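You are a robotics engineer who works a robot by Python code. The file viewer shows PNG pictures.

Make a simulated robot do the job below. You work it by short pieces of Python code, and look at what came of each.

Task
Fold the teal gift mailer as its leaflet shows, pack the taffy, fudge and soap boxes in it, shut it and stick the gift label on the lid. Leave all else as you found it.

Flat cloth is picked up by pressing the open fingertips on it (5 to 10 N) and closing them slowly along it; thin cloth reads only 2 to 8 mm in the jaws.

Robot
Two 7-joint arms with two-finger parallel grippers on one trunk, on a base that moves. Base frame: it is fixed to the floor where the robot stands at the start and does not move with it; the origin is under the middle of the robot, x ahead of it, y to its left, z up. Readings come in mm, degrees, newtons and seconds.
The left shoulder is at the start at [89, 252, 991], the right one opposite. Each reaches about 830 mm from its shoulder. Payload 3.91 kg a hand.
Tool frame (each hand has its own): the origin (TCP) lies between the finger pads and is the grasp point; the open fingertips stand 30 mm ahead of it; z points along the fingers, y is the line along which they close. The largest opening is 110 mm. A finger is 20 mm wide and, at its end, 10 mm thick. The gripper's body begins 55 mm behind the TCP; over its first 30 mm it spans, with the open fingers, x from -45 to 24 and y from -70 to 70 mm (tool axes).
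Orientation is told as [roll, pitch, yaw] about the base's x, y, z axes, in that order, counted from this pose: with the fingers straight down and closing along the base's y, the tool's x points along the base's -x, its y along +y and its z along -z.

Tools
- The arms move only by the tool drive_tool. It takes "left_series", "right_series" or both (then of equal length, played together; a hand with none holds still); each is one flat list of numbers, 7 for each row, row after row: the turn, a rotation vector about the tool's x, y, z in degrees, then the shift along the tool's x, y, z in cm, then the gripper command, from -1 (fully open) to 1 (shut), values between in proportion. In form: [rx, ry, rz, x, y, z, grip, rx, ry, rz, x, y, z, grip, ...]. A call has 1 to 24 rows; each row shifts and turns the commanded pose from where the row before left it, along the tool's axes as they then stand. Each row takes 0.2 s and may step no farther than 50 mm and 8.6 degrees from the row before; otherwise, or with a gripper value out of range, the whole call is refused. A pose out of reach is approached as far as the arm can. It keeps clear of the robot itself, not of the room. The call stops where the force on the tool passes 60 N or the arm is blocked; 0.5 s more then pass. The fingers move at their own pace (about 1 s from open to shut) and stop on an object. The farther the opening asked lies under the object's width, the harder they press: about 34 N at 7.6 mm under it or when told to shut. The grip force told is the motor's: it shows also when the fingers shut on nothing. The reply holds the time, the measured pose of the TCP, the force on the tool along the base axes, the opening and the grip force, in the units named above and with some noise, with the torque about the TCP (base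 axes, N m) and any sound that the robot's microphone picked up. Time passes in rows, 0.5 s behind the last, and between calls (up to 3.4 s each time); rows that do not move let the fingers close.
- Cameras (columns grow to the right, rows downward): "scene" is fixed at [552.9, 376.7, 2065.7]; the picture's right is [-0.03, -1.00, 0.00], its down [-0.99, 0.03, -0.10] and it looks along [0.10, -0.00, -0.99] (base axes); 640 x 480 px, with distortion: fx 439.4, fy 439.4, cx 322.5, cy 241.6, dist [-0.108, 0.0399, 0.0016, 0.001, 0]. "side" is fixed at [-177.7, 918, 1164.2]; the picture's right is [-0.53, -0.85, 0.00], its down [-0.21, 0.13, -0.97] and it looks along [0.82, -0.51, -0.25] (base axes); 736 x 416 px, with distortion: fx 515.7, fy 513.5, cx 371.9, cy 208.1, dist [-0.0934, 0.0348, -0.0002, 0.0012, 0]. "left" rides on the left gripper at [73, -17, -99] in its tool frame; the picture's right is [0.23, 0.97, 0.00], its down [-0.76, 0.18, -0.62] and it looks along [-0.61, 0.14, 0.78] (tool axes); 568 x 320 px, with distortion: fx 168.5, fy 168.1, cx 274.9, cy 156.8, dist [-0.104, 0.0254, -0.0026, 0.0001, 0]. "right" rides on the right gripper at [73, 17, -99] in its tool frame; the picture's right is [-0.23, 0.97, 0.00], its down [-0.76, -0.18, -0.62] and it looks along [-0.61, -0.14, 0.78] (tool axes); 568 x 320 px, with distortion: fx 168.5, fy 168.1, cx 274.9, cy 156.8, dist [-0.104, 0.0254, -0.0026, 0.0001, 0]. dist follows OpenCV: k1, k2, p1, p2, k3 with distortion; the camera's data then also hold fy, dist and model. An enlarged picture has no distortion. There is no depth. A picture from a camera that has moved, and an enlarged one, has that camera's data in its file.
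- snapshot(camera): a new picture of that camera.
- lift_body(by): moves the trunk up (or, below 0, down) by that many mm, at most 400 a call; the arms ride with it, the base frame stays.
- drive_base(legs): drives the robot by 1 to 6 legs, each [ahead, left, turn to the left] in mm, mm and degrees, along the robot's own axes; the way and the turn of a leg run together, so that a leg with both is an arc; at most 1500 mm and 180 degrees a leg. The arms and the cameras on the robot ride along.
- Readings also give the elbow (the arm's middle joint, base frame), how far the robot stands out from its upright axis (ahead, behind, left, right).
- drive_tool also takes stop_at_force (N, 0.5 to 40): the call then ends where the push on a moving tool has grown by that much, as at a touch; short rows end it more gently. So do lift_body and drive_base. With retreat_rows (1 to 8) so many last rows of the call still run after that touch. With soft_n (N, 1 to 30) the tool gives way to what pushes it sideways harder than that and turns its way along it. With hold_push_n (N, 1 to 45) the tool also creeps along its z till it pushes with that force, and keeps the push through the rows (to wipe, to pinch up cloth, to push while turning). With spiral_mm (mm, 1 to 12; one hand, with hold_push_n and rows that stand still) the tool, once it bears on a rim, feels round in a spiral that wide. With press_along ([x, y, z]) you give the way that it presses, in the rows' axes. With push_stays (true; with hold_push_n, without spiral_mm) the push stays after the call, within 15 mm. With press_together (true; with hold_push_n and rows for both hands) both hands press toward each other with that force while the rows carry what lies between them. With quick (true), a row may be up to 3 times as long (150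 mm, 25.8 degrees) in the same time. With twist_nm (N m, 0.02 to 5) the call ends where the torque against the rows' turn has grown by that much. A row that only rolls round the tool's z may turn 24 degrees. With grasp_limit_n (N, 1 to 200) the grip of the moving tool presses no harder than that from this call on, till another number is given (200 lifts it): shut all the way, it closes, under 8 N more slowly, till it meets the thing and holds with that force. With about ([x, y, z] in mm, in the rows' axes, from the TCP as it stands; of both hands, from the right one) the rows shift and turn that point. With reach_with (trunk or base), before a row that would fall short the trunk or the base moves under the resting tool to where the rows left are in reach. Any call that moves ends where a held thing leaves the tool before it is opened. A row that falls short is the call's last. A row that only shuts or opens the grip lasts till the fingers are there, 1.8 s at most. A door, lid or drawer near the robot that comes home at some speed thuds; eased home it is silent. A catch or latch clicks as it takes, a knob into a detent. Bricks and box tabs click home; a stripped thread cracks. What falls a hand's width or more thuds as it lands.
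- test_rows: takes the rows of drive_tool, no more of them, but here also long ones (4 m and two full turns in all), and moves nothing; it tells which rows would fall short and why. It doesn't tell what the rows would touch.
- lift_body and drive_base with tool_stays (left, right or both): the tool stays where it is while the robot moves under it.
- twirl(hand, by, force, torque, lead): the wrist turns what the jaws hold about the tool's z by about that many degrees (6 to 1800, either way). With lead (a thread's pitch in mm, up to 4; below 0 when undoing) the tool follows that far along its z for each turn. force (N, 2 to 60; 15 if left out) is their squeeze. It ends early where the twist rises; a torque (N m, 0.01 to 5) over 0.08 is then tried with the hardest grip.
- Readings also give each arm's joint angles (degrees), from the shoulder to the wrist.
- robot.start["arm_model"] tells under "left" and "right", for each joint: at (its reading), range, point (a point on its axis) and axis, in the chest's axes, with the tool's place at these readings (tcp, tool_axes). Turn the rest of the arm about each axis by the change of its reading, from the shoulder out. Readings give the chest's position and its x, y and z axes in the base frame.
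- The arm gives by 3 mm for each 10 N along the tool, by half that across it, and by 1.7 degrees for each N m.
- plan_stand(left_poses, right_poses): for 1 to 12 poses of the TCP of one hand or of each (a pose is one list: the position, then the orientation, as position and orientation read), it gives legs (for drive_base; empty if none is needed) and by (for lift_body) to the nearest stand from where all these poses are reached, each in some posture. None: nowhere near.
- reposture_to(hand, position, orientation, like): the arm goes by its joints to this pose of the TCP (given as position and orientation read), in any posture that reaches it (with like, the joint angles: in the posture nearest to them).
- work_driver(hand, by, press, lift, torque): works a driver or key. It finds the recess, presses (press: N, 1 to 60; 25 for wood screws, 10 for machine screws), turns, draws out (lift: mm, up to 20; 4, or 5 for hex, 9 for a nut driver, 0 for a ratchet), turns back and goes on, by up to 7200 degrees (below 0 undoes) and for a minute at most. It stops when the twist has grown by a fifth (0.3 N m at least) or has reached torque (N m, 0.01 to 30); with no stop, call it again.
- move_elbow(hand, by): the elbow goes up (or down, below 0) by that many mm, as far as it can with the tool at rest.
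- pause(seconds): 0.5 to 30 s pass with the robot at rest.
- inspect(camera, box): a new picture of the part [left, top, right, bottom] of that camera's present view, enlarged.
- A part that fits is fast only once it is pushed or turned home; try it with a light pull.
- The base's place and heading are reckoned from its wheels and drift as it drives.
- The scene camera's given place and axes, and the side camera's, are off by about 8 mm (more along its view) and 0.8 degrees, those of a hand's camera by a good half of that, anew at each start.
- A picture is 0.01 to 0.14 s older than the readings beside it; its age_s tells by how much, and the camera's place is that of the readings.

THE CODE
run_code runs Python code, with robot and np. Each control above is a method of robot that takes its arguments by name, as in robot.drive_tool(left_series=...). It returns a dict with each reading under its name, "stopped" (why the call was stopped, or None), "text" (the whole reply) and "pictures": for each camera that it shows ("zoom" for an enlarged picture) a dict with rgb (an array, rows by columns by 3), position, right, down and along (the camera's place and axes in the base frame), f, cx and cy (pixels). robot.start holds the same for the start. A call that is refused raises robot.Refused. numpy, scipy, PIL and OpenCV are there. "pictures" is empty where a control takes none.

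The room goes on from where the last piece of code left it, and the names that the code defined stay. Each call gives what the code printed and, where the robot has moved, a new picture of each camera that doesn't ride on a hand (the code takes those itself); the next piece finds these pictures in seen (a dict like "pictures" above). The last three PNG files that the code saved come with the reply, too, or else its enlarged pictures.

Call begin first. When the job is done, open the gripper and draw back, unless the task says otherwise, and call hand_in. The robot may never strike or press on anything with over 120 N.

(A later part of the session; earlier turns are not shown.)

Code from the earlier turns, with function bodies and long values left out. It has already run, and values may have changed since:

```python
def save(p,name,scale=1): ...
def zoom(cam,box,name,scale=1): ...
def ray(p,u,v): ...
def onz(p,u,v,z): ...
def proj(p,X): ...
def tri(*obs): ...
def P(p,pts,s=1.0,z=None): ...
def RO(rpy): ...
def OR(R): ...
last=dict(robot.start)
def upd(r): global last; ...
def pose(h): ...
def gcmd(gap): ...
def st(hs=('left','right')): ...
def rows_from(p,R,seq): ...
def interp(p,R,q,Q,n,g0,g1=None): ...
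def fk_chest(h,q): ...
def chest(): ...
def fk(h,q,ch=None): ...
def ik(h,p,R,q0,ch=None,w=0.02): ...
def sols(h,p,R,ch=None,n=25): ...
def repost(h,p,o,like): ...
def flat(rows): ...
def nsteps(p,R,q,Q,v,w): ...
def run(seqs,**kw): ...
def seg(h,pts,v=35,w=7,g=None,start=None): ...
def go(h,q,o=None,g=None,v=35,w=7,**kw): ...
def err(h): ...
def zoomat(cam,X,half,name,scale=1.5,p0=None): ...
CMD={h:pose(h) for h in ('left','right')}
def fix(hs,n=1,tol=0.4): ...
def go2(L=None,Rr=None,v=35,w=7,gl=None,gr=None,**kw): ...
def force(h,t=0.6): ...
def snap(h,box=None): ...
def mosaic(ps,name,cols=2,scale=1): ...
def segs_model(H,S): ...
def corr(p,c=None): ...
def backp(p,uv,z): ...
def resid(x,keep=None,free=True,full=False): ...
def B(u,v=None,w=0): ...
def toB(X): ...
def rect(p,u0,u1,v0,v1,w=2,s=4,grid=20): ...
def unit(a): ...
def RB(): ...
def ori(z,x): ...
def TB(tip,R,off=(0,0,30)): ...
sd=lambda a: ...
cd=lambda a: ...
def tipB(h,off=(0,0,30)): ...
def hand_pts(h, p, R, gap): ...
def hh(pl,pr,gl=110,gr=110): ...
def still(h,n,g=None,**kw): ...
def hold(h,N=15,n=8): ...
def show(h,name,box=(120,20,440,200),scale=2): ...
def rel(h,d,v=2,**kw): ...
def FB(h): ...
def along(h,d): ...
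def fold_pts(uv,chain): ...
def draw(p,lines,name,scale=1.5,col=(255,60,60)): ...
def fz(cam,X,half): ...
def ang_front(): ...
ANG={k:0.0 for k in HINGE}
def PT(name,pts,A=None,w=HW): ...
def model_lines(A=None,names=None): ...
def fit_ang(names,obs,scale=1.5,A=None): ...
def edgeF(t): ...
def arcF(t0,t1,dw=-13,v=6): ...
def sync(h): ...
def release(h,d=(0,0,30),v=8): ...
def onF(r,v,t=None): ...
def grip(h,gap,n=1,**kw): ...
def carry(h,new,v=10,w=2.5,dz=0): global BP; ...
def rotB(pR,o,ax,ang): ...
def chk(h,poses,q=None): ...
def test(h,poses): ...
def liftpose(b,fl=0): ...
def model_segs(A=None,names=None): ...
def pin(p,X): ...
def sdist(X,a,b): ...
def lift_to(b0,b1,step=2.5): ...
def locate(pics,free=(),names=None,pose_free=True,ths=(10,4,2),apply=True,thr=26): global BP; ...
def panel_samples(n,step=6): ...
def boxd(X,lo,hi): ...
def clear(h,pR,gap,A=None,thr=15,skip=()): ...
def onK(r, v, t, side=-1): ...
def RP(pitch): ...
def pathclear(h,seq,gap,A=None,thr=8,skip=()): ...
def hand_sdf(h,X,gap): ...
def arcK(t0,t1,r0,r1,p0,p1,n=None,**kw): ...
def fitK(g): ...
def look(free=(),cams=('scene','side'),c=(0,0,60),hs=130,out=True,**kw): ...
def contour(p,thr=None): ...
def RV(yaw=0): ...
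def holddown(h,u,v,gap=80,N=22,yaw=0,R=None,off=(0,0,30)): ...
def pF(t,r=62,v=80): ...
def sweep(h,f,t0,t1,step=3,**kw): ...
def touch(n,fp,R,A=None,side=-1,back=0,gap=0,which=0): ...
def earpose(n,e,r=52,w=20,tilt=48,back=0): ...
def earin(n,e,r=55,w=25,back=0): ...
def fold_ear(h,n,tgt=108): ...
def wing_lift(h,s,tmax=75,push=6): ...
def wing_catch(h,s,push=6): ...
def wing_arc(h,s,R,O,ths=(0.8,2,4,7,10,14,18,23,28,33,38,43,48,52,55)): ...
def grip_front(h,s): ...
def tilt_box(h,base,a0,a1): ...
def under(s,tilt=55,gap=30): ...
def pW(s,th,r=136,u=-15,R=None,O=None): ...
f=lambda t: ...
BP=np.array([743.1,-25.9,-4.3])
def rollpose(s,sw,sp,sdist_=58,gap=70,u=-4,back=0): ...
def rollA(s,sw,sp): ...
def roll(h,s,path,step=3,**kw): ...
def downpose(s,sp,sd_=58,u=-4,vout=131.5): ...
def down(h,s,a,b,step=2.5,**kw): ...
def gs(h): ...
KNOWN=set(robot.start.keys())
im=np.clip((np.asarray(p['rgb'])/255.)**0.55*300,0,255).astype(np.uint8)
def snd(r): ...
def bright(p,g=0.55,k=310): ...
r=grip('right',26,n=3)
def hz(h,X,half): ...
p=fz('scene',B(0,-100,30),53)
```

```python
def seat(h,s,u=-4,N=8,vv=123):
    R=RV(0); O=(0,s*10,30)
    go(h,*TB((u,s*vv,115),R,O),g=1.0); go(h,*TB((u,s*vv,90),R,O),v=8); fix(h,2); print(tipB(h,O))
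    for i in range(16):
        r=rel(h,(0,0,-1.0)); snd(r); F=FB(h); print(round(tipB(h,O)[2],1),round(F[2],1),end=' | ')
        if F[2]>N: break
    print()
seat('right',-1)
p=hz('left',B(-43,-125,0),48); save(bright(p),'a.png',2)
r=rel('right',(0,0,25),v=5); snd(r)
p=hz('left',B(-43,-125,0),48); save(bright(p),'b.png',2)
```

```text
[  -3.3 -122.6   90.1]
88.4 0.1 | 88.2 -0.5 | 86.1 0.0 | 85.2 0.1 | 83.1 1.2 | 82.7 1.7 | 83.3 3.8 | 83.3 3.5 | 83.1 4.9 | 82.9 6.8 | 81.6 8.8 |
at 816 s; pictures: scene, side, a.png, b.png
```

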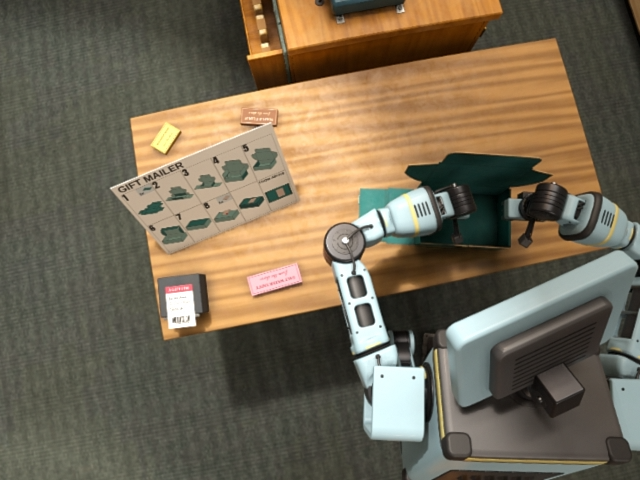

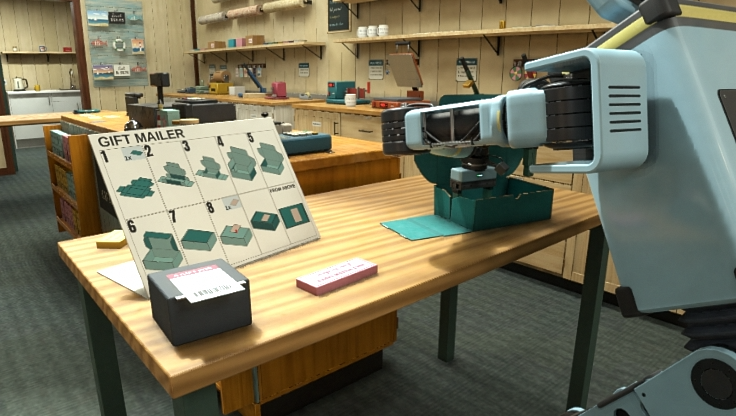

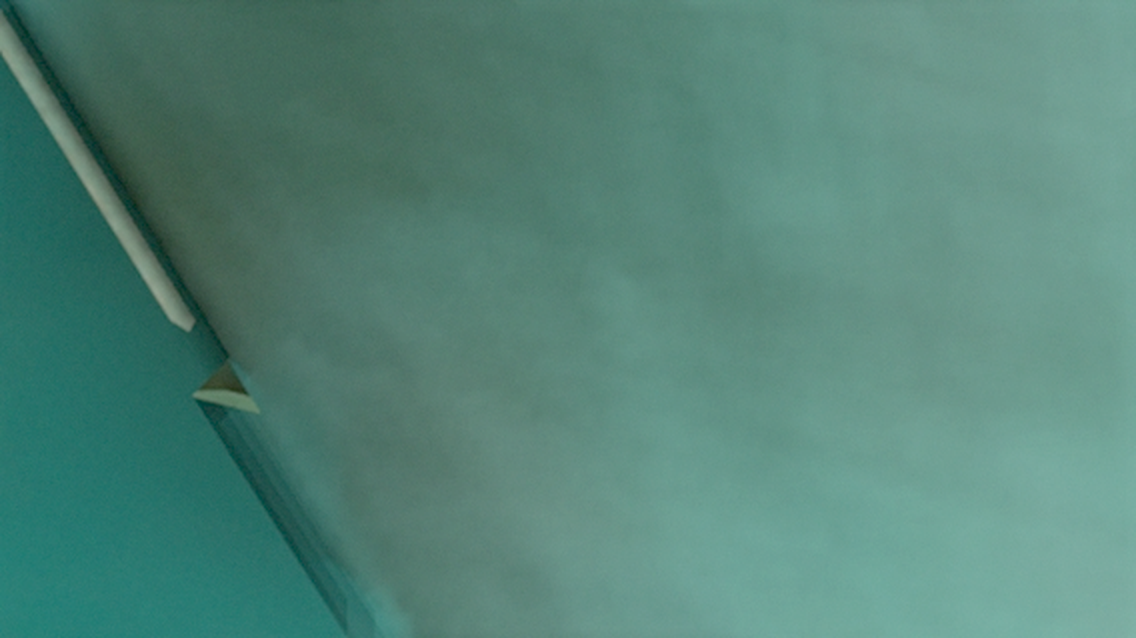

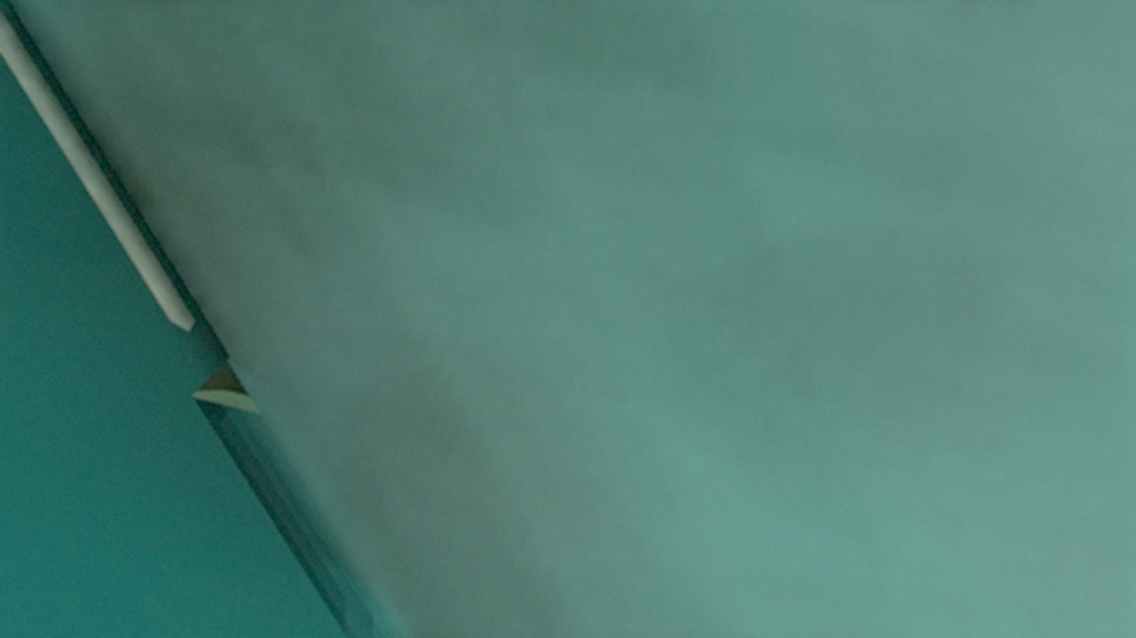

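```python
def upd(r):
    global last
    for k,v in r.items():
        if k not in('pictures',): last[k]=v
    ex={k:v for k,v in r.items() if k not in KNOWN and not any(w in k for w in('joints allow','mean force','still pressing'))}
    if ex: print('NOTE',ex)
    return r
def snd(r): pass
go('right',*TB((-60,-200,150),RV(45)),g=gcmd(26))
release('left',(0,0,25)); rel('left',(-10,0,105),v=20)
Ru,Ou=under(1)
go('left',*TB((-15,250,140),RV(0)),g=gcmd(30)); go('left',*TB((-15,310,100),Ru,Ou))
ps=look(['K','F'],hs=110,out=False)
go('left',*TB((-15,305,12),Ru,Ou),v=15); fix('left'); print(clear('left',CMD['left'],30,thr=25)); st(['left']); print(last['left_elbow'])
grip_front('right',-1); GB=CMD['right']
tilt_box('right',GB,0,14); print(FB('right'))
p=snap('left',[120,20,440,200]); save(p,'a.png',2)
```

```text
locate d [0.29, -0.71, 0.12, 0.04, -0.4] n [414, 491] med [0.42, 0.52]
[744.5 -29.9  -4.2] {'K': np.float64(87.6), 'F': np.float64(89.4)}
['fing-iL:15']
left p [752.9 291.3 840.2] o [-55.3   0.1  -4.2] F [ 1.1 -0.8 -0.7] gap 30.6 gf 0.1 J [ 86  70 -74  86 138 -67  -4]
[482.6, 525.0, 1038.8]
right p [660.  -74.1 872.2] o [-0.4 -0.3 85.9] F [0.3 0.7 0. ] gap 2.5 gf 33.9 J [108  20 -85 110  80 -94  -2]
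[-0.7  0.2 -0.8]
at 837 s; pictures: scene, side, a.png
```

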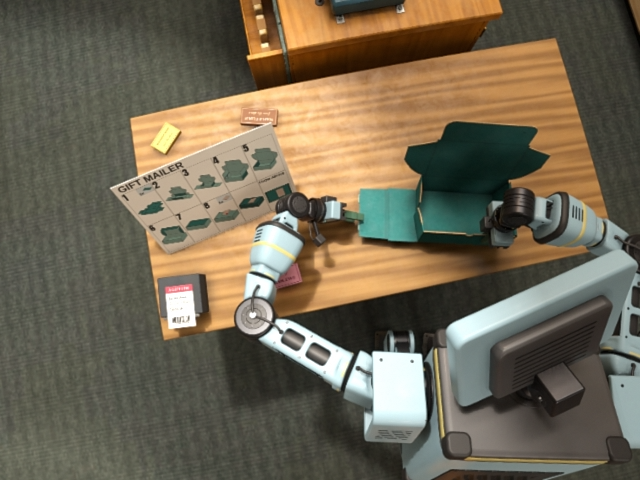

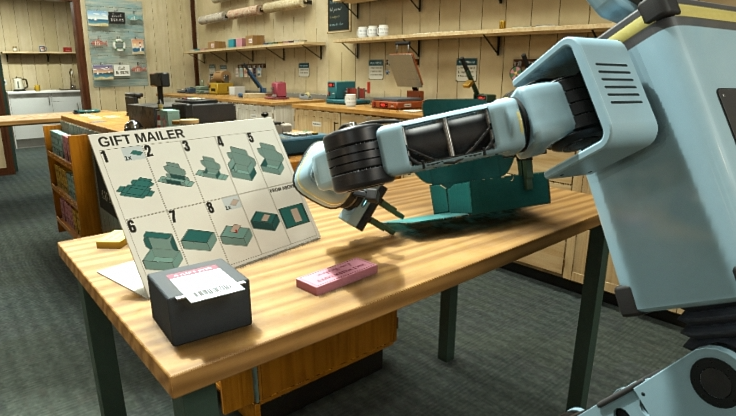

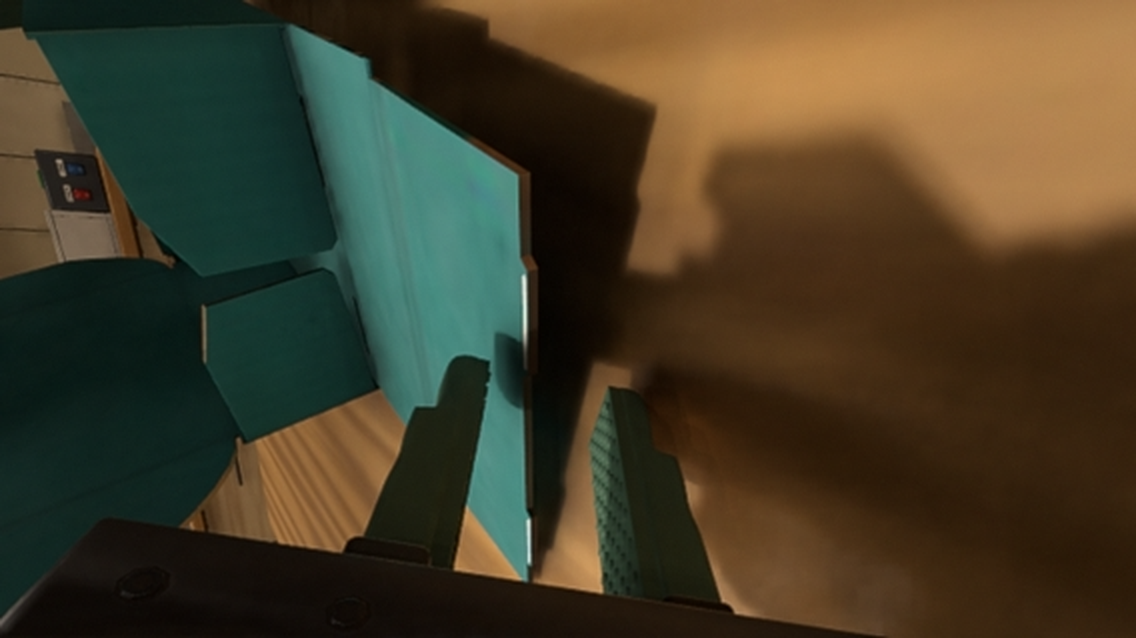

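```python
go('left',*TB((-15,268,12.5),Ru,Ou),v=5); print(FB('left'),tipB('left',Ou))
tilt_box('right',GB,14,0)
f=lambda t: pW(1,t,np.interp(t,[5,40,80],[140,134,130]),R=Ru,O=Ou)
for a,b in((5,25),(25,50),(50,76)):
    sweep('left',f,a,b,step=2.5); print(b,FB('left'),FB('right'))
force('left',4)
sweep('left',f,76,50,step=4); rel('left',(-10,60,45),v=15)
grip('right',26); rel('right',(0,0,85),v=15); go('right',*TB((-60,-150,150),RV(0)),g=gcmd(76))
ANG['sL']=42; ANG['pL']=5; ANG['iL']=5
ps=look(['sL','iL','K','F'],hs=110)
```

```text
[-0.4  1.2 -0.2] [-15.1 268.   12.5]
25 [-0.6  0.2 -1.6] [ 0.3  0.  -0.2]
50 [0.6 1.8 0.1] [-0.9 -1.8 -0.7]
76 [1.  1.7 1. ] [ 0.5 -0.8 -0.3]
locate d [0.92, 0.98, 0.37, 6.76, -6.97, -1.42, 2.14] n [489, 371] med [0.45, 0.62]
[745.5 -28.9  -3.9] {'sL': np.float64(48.8), 'iL': np.float64(-2.0), 'K': np.float64(86.1), 'F': np.float64(91.6)}
at 864 s; pictures: scene, side, a.png, b.png
```

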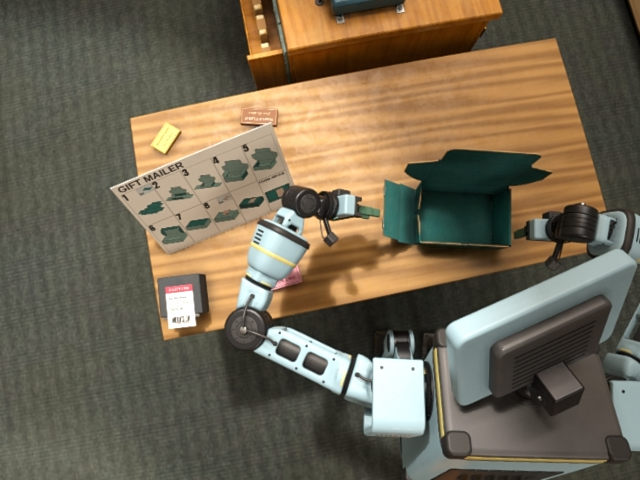

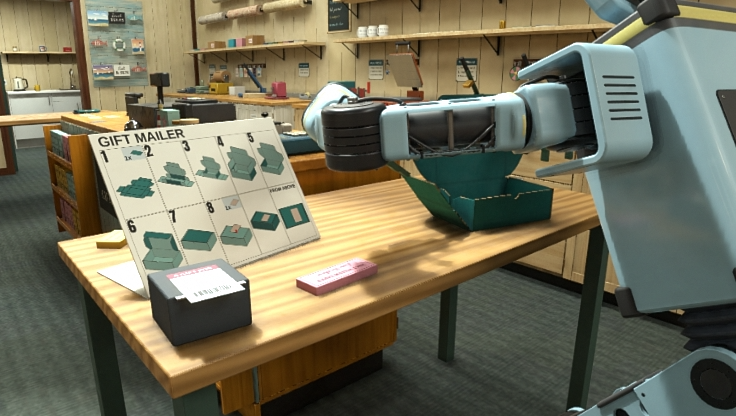

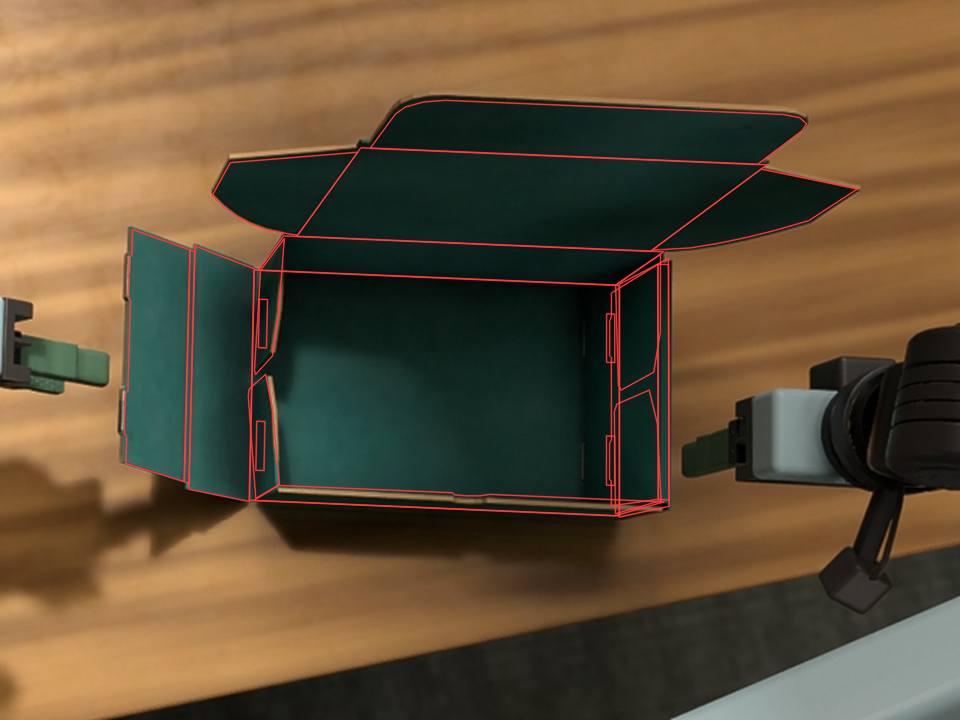

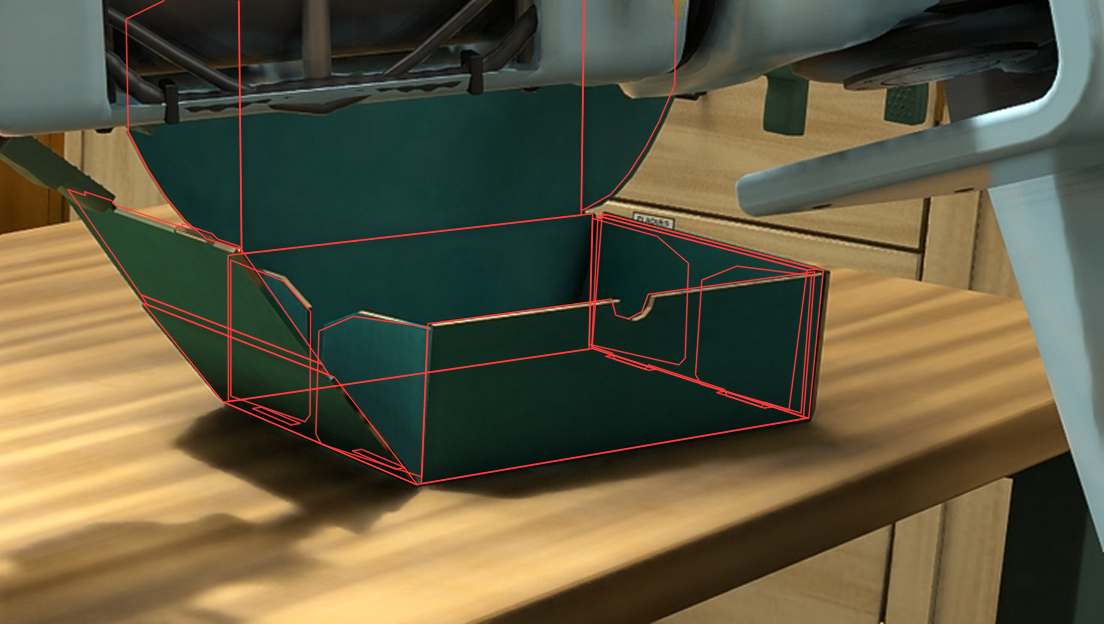

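```python
ANG.update(pR=83,iR=83,pL=2,iL=2,sL=48,F=89.5)
holddown('right',6,-54,gap=64,N=26); ps=look([],out=False)
for sw,sp in((48,4),(65,20),(90,24),(90,60),(90,90)):
    print(sw,sp,clear('left',rollpose(1,sw,sp),70,rollA(1,sw,sp),12),round(hh(rollpose(1,sw,sp),pose('right'),70,64)))
a=rollpose(1,48,4,back=12); c=CMD['left']
s=seg('left',[(c[0]+RB()@[0,25,0],c[1]),(a[0]+RB()@[0,25,10],a[1]),a],v=15,g=gcmd(70)); bad=pathclear('left',s,70,thr=4); print(bad)
chk('left',s[::3])
```

```text
hold [  5.8 -52.8   1.3] [-2.9 -3.1 24.3]
locate d [-0.55, -1.63, -0.05] n [305, 247] med [0.56, 0.42]
[744.9 -30.5  -3.9] {}
48 4 ['fing-iL:0'] 209
65 20 ['fing-iL:0'] 149
90 24 ['fing-iL:0'] 64
90 60 ['fing-iL:1'] 27
90 90 ['fing-iL:0'] 14
[]
left [742. 275. 977.] [ 99.  75. -69.  97. 138. -73.  15.] 0.0 elbow [ 465.  538. 1078.]
left [749. 285. 952.] [ 98.  74. -71.  95. 134. -74.  13.] 0.0 elbow [ 469.  536. 1074.]
left [759. 281. 915.] [ 98.  71. -73.  94. 128. -72.  14.] 0.0 elbow [ 481.  529. 1066.]
left [760. 255. 893.] [ 97.  69. -75.  96. 124. -68.  17.] 0.0 elbow [ 493.  522. 1058.]
at 870 s; pictures: scene, side, 568_zoom.png, 569_zoom.png
```

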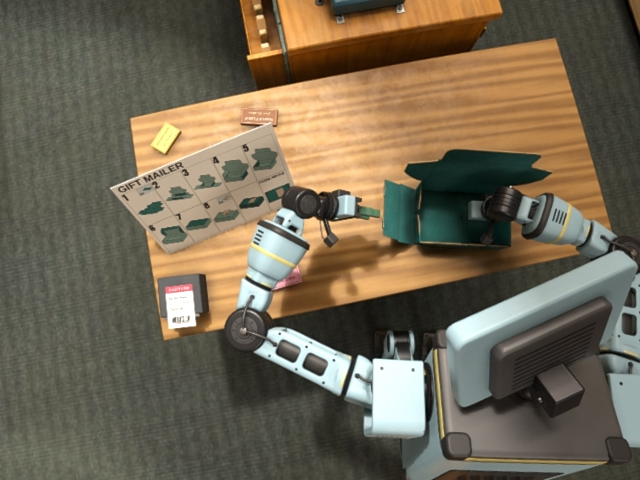

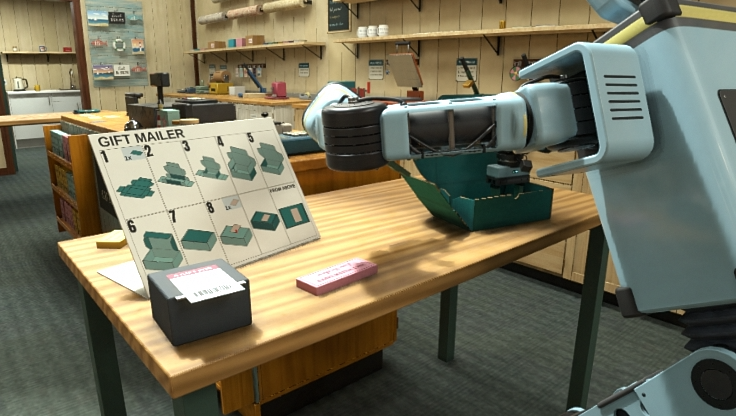

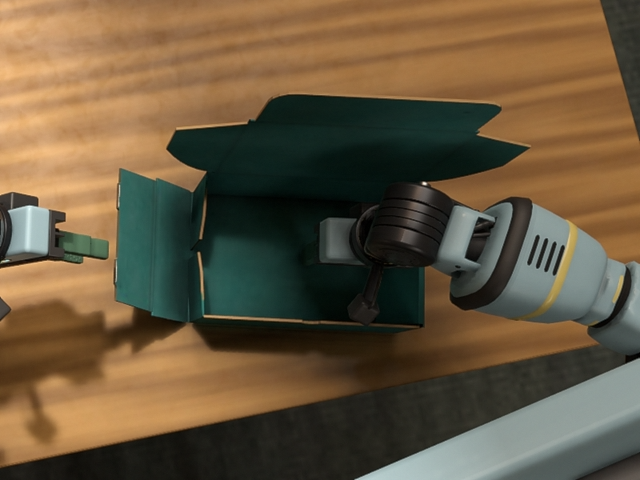

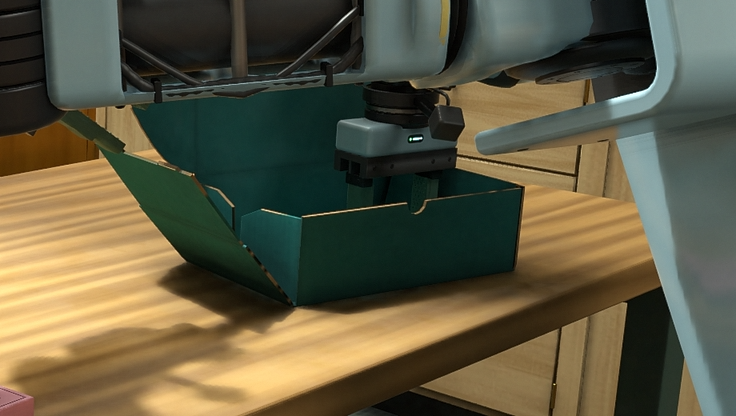

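```python
run({'left':s}); fix('left'); go('left',*rollpose(1,48,4),v=4)
roll('left',1,[(48,4),(65,20),(90,26)]); print(FB('left'))
roll('left',1,[(90,26),(90,55),(90,90)]); print(FB('left')); fix('left')
run({'left':[downpose(1,91)]*2})
def down(h,s,a,b,step=2.5,**kw):
    n=int(np.ceil(abs(b-a)/step)); return run({h:[downpose(s,t,sd_=np.interp(t,[130,180],[58,52])) for t in np.linspace(a,b,n+1)[1:]]},**kw)
down('left',1,91,120); print(gs('left'),err('left')); fix('left')
ANG.update(rollA(1,90,120)); ANG['eFL']=ANG['eKL']=90
p=snap('left',[120,20,440,200]); _=draw(bright(p),model_lines(),'a.png',2)
```

```text
[-0.9  2.   0.5]
[ 1.4 -0.2  1.9]
F [1.2 2.4 2.9] gap 59.7 gf 0.3 tip [ -4.1 103.1  54.1] [-0.   1.6 -2.4  0.1 -0.1 -0.2]
at 891 s; pictures: scene, side, a.png
```

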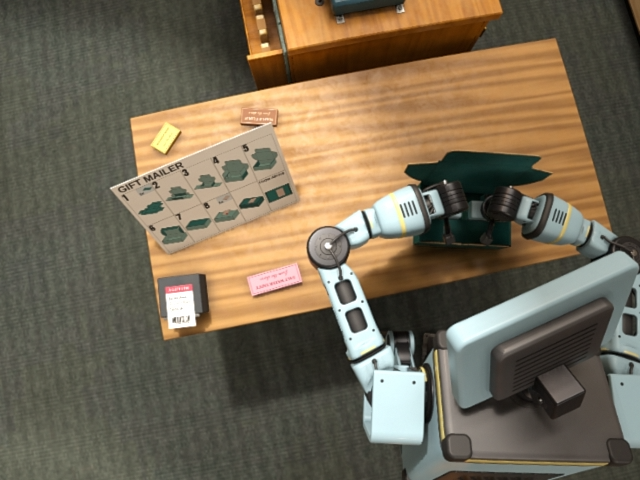

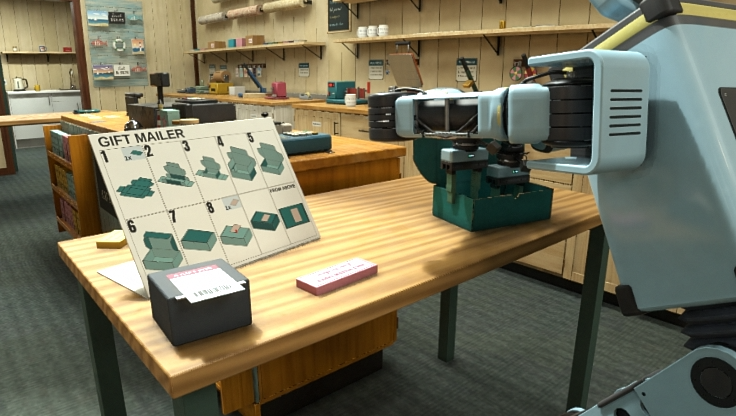

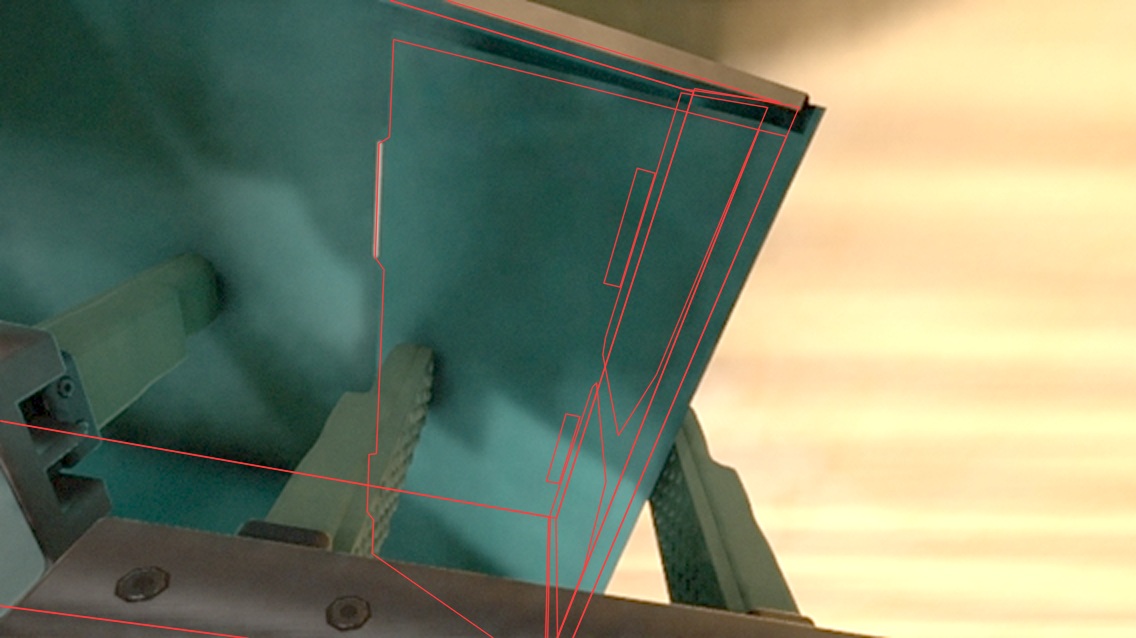

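```python
BP[1]+=1.5
for a,b in((120,145),(145,160)):
    down('left',1,a,b,grasp_limit_n=20); print(b,gs('left'),err('left'))
def pinch(h,s,lim=20,nmax=14):
    grip(h,0,n=1,grasp_limit_n=lim); print(gs(h))
    for i in range(nmax):
        if last[h+'_finger_gap']<9.8: break
        F=FB(h); d=np.array([0,np.clip((F[1]+s*3)/6,-1.5,1.5),np.clip((F[2]+3.5)/4,-1,1.2)])
        rel(h,d); print(gs(h))
        if i==7: grip(h,0,n=1,grasp_limit_n=30)
pinch('left',1)
ANG.update(rollA(1,90,180))
p=hz('right',B(-43,122,0),48); save(bright(p),'a.png',2)
```

```text
NOTE {'stopped in row 10 (left hand)': 'the held thing left the tool; the commanded pose is now the measured one'}
STOPPED: stopped in row 10 (left hand): the held thing left the tool; the commanded pose is now the measured one
145 F [-2.5  0.2  0.2] gap 43.0 gf 2.2 tip [ -2.5 109.4  39.9] [0. 0. 0. 0. 0. 0.]
NOTE {'stopped in row 6 (left hand)': 'the held thing left the tool; the commanded pose is now the measured one'}
STOPPED: stopped in row 6 (left hand): the held thing left the tool; the commanded pose is now the measured one
160 F [-0.6 -1.6  2. ] gap 30.5 gf 0.8 tip [ -3.1 117.8  35.7] [0. 0. 0. 0. 0. 0.]
F [-0.2  3.4 -0.2] gap 22.3 gf 19.3 tip [ -3.5 118.7  36.2]
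F [-0.2  1.8  0.3] gap 22.2 gf 19.5 tip [ -3.5 118.8  36.2]
F [ 1.4  1.4 -3.4] gap 21.5 gf 19.8 tip [ -1.8 120.7  35.8]
F [ 1.1  0.6 -2.2] gap 21.4 gf 19.6 tip [ -1.8 120.7  35.8]
F [ 2.7 -0.8 -3.9] gap 21.2 gf 18.6 tip [ -4.  120.9  36.9]
F [ 3.1 -1.4 -5. ] gap 21.2 gf 17.6 tip [ -4.  121.   36.9]
F [ 1.6 -0.1 -2.8] gap 20.9 gf 17.9 tip [ -4.1 121.   36.9]
F [ 0.7 -3.7 -2.9] gap 20.9 gf 18.1 tip [ -4.1 121.2  36.9]
F [ 1.4 -2.9 -4. ] gap 20.8 gf 17.4 tip [ -4.  121.3  36.9]
F [ 0.1 -2.  -2.5] gap 18.2 gf 26.7 tip [ -2.3 121.8  36.4]
F [-0.1  0.1 -3.2] gap 18.1 gf 26.6 tip [ -2.3 121.8  36.4]
F [ 0.3 -2.1 -2.7] gap 18.1 gf 26.9 tip [ -2.3 121.9  36.4]
F [-0.8 -0.6 -2.7] gap 18.1 gf 26.7 tip [ -2.3 121.9  36.4]
F [ 0.2 -2.9 -5.3] gap 17.8 gf 26.2 tip [ -2.4 122.1  36.5]
F [ 1.  -1.  -1.4] gap 15.6 gf 26.3 tip [ -2.8 122.1  38.5]
at 903 s; pictures: scene, side, a.png
```

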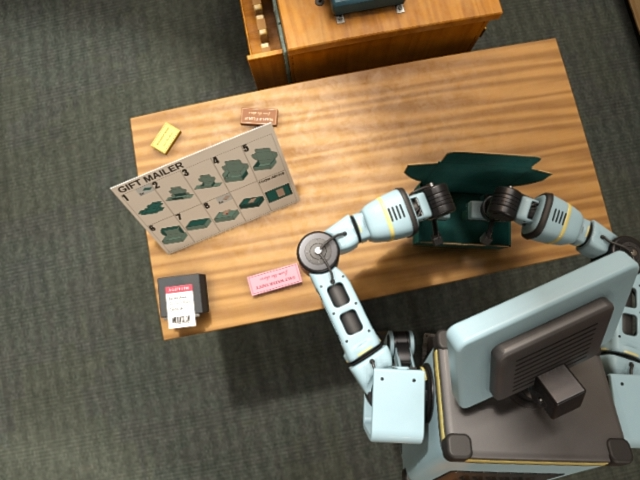

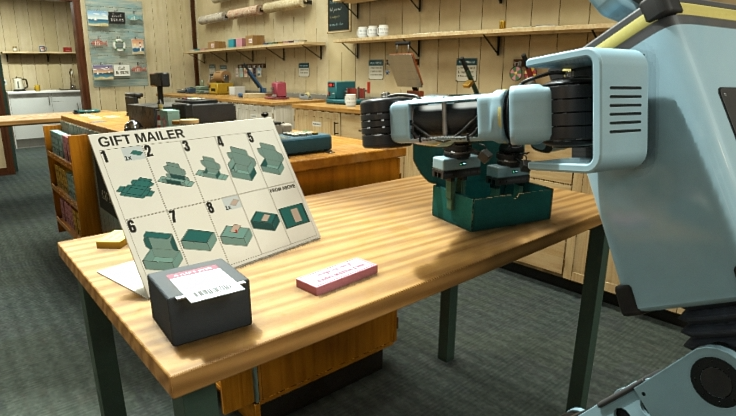

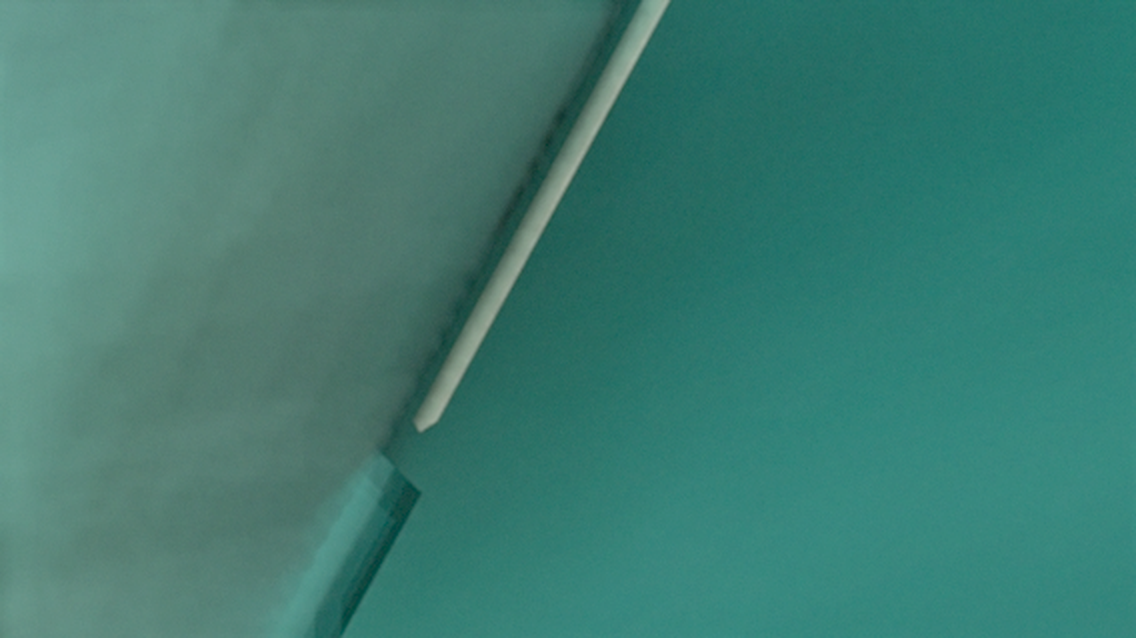

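```python
def pinch(h,s,lim=34,nmax=12,up=5):
    grip(h,0,n=1,grasp_limit_n=lim); print(gs(h))
    for i in range(nmax):
        if last[h+'_finger_gap']<9.8: break
        F=FB(h); d=np.array([0,np.clip((F[1]+s*5)/6,-1.5,1.5),np.clip((F[2]+up)/4,-1,1.2)])
        rel(h,d); print(gs(h))
pinch('left',1)
p=hz('right',B(-43,122,0),48); save(bright(p),'a.png',2)
```

```text
F [ 0.6 -0.8 -2.6] gap 15.6 gf 26.2 tip [ -2.8 122.1  38.5]
F [ 3.2 -2.6 -2.3] gap 14.6 gf 23.7 tip [ -4.  123.7  38.4]
F [ 1.6 -2.4 -3.4] gap 14.6 gf 23.3 tip [ -4.3 123.7  38.4]
F [ 3.3 -1.8 -5.2] gap 14.5 gf 23.2 tip [ -4.4 123.8  38.4]
F [ 1.2 -4.  -3.4] gap 14.6 gf 22.4 tip [ -4.4 123.9  38.4]
F [ 0.9 -3.1 -2.8] gap 14.3 gf 21.1 tip [ -3.9 124.7  38.3]
F [ 1.6 -0.6 -2.9] gap 8.5 gf 34.0 tip [ -3.2 126.1  38.8]
at 907 s; pictures: scene, side, a.png
```

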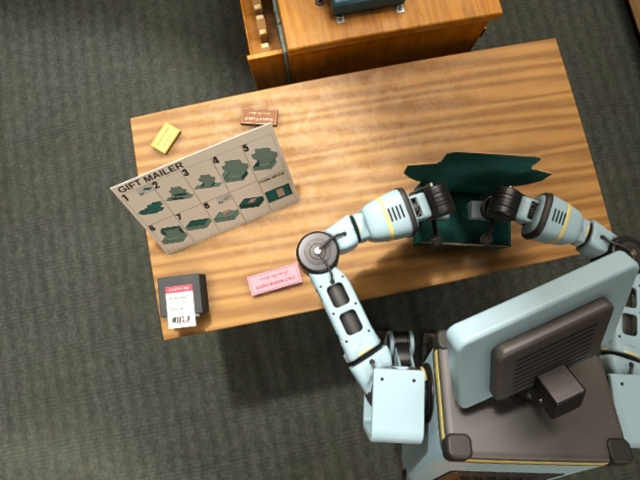

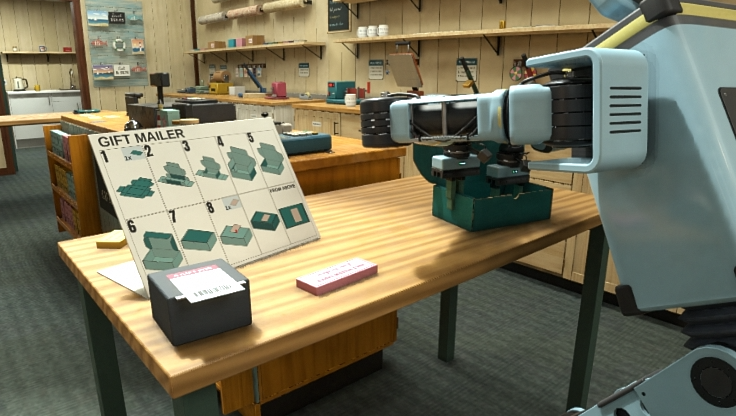

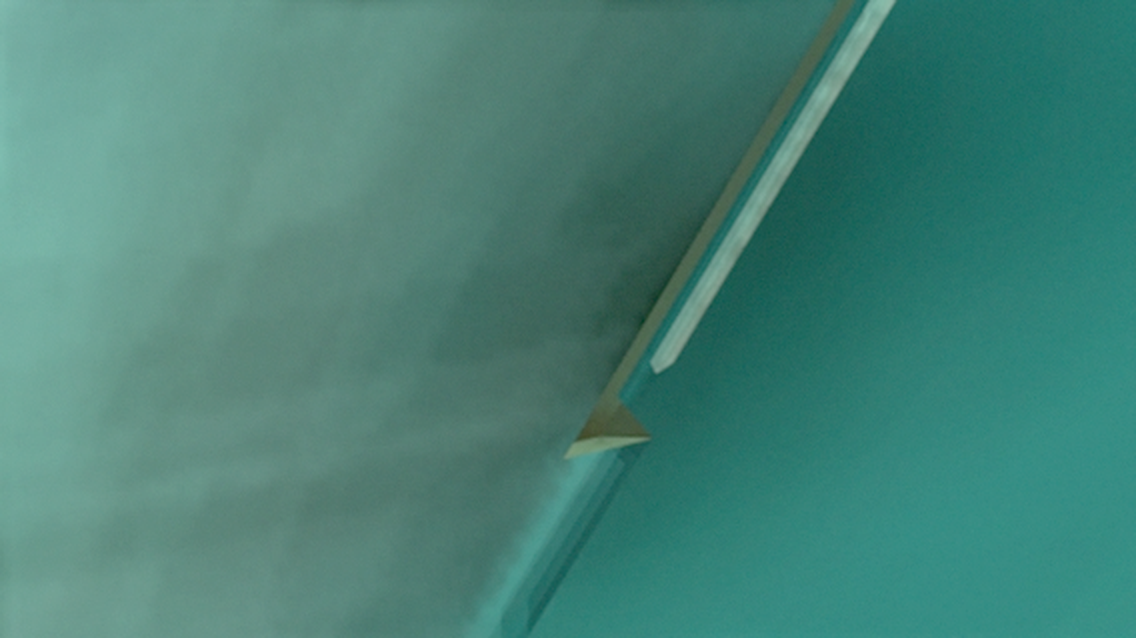

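```python
rel('left',(0,0,-2.5)); print(gs('left')); force('left',25)
grip('left',16,n=2); grip('left',28,n=2); sync('left')
p=hz('right',B(-43,122,0),48); save(bright(p),'a.png',2)
rel('left',(0,0,80),v=15); go('left',*TB((-40,200,140),RV(0)),g=gcmd(70))
release('right',(0,0,25)); rel('right',(-5,0,100),v=20); go('right',*TB((-40,-200,140),RV(0)),g=gcmd(50))
ps=look(['K','F'],hs=100,out=False); draw(bright(ps[0]),model_lines(),'b.png',1.5); save(bright(fz('scene',B(0,0,30),62)),'c.png',1.5)
```

```text
F [0.5 1.1 2.7] gap 8.4 gf 33.9 tip [ -3.2 126.   38.8]
locate d [0.73, 0.6, 0.08, 1.27, 1.46] n [475, 461] med [0.37, 0.57]
[745.6 -28.4  -3.8] {'K': np.float64(87.4), 'F': np.float64(91.0)}
at 941 s; pictures: scene, side, a.png, b.png, c.png
```

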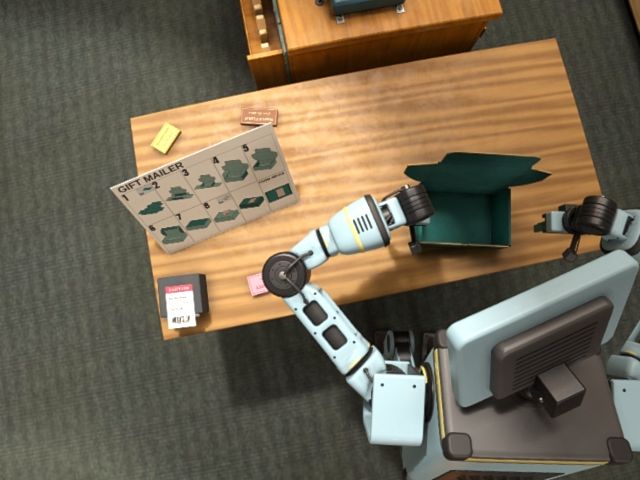

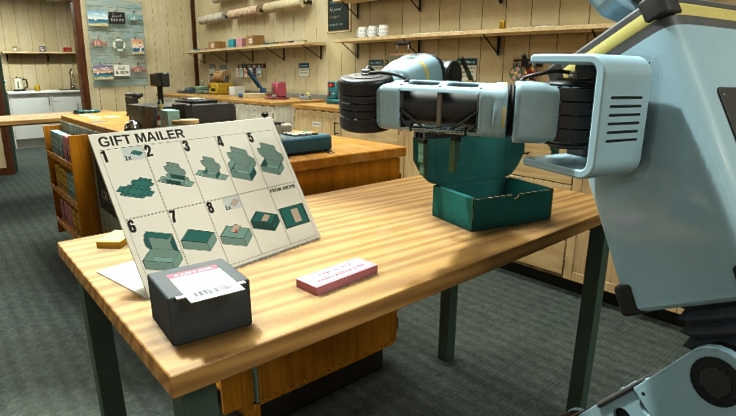

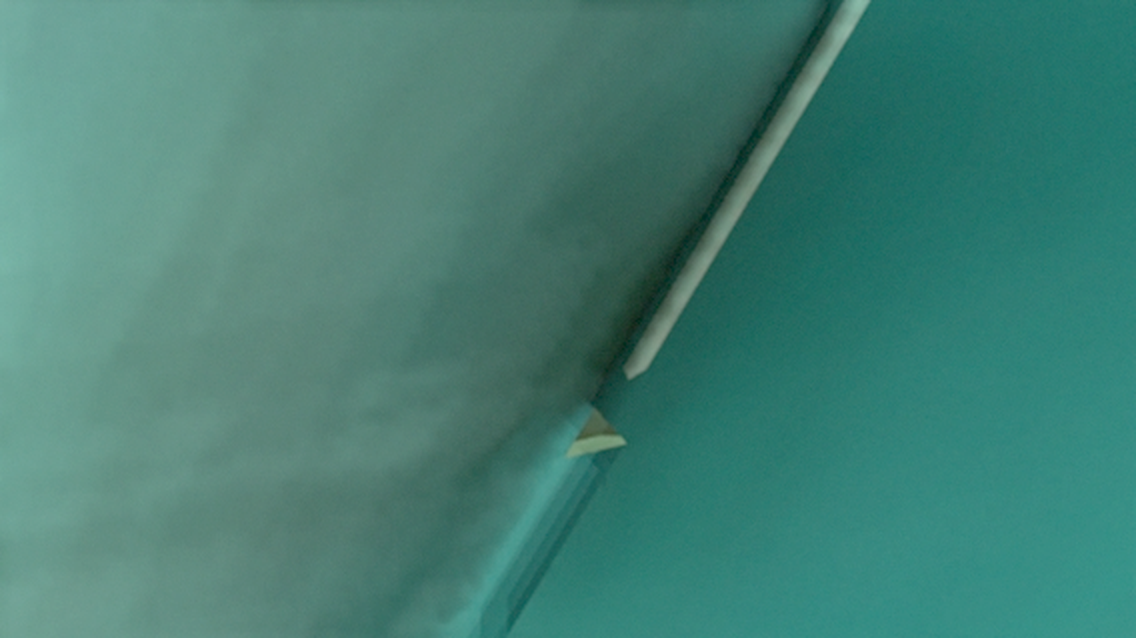

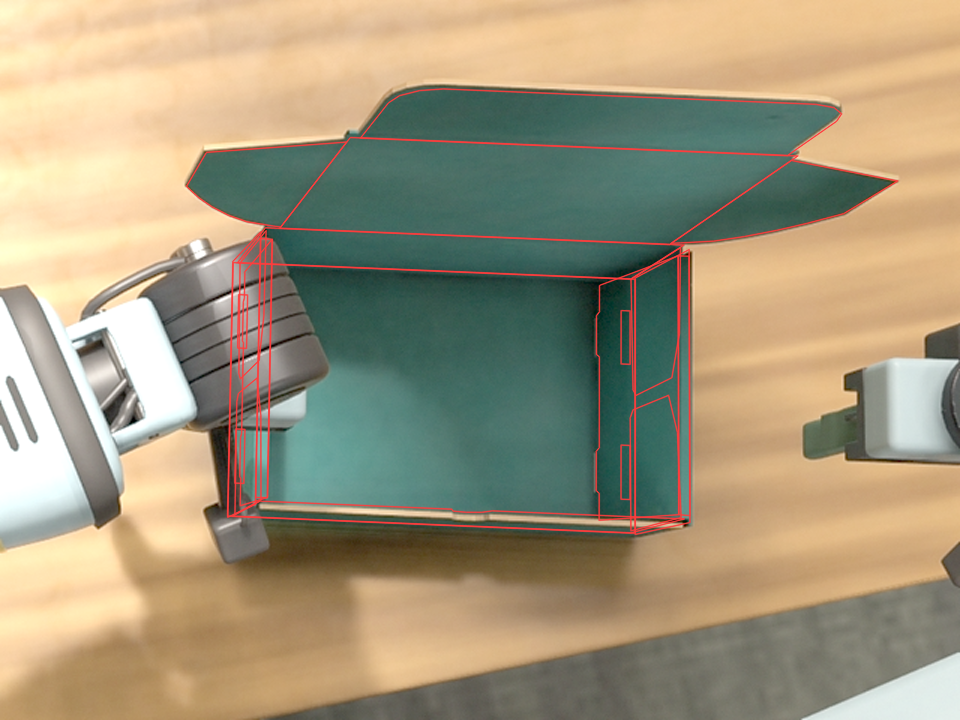

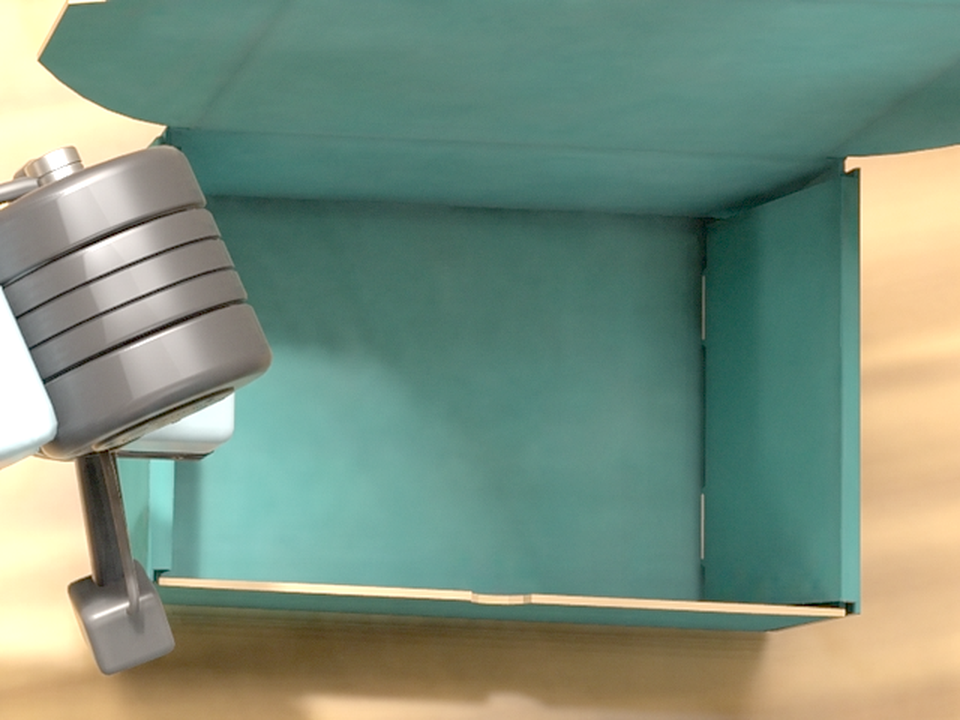

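```python
ANG['F']=89.5
holddown('left',6,56,gap=64,N=26)
R=RV(0)
go('right',*TB((-4,-113,110),R),g=gcmd(42)); s=seg('right',[TB((-4,-113,22),R)],v=12); print(pathclear('right',s,42,thr=3)); run({'right':s}); fix('right',2)
run({'right':[TB((-4,-119,22),R)+(gcmd(26),)]*2}); print(gs('right'))
LOG=[]
r=run({'right':[TB((-4,-119-6.5*k/4,22+2.0*k/4),R)+(1.0,) for k in (1,2,3,4)]},grasp_limit_n=34); print(gs('right')); print(r['text'].split('chest axes')[1])
p=hz('left',B(-43,-122,0),48); save(bright(p),'a.png',2)
```

```text
hold [ 6.9 55.8  4.2] [-2.3  4.4 27.8]
[]
F [0.1 1.5 0.3] gap 26.1 gf 0.0 tip [  -4.1 -118.8   22.7]
F [2.3 7.7 1.1] gap 8.6 gf 33.7 tip [  -4.7 -121.5   22.6]
: [[0.8703, -0.0712, -0.4874], [0.0812, 0.9967, -0.0006], [0.4859, -0.039, 0.8732]]
at 954 s; pictures: scene, side, a.png
```

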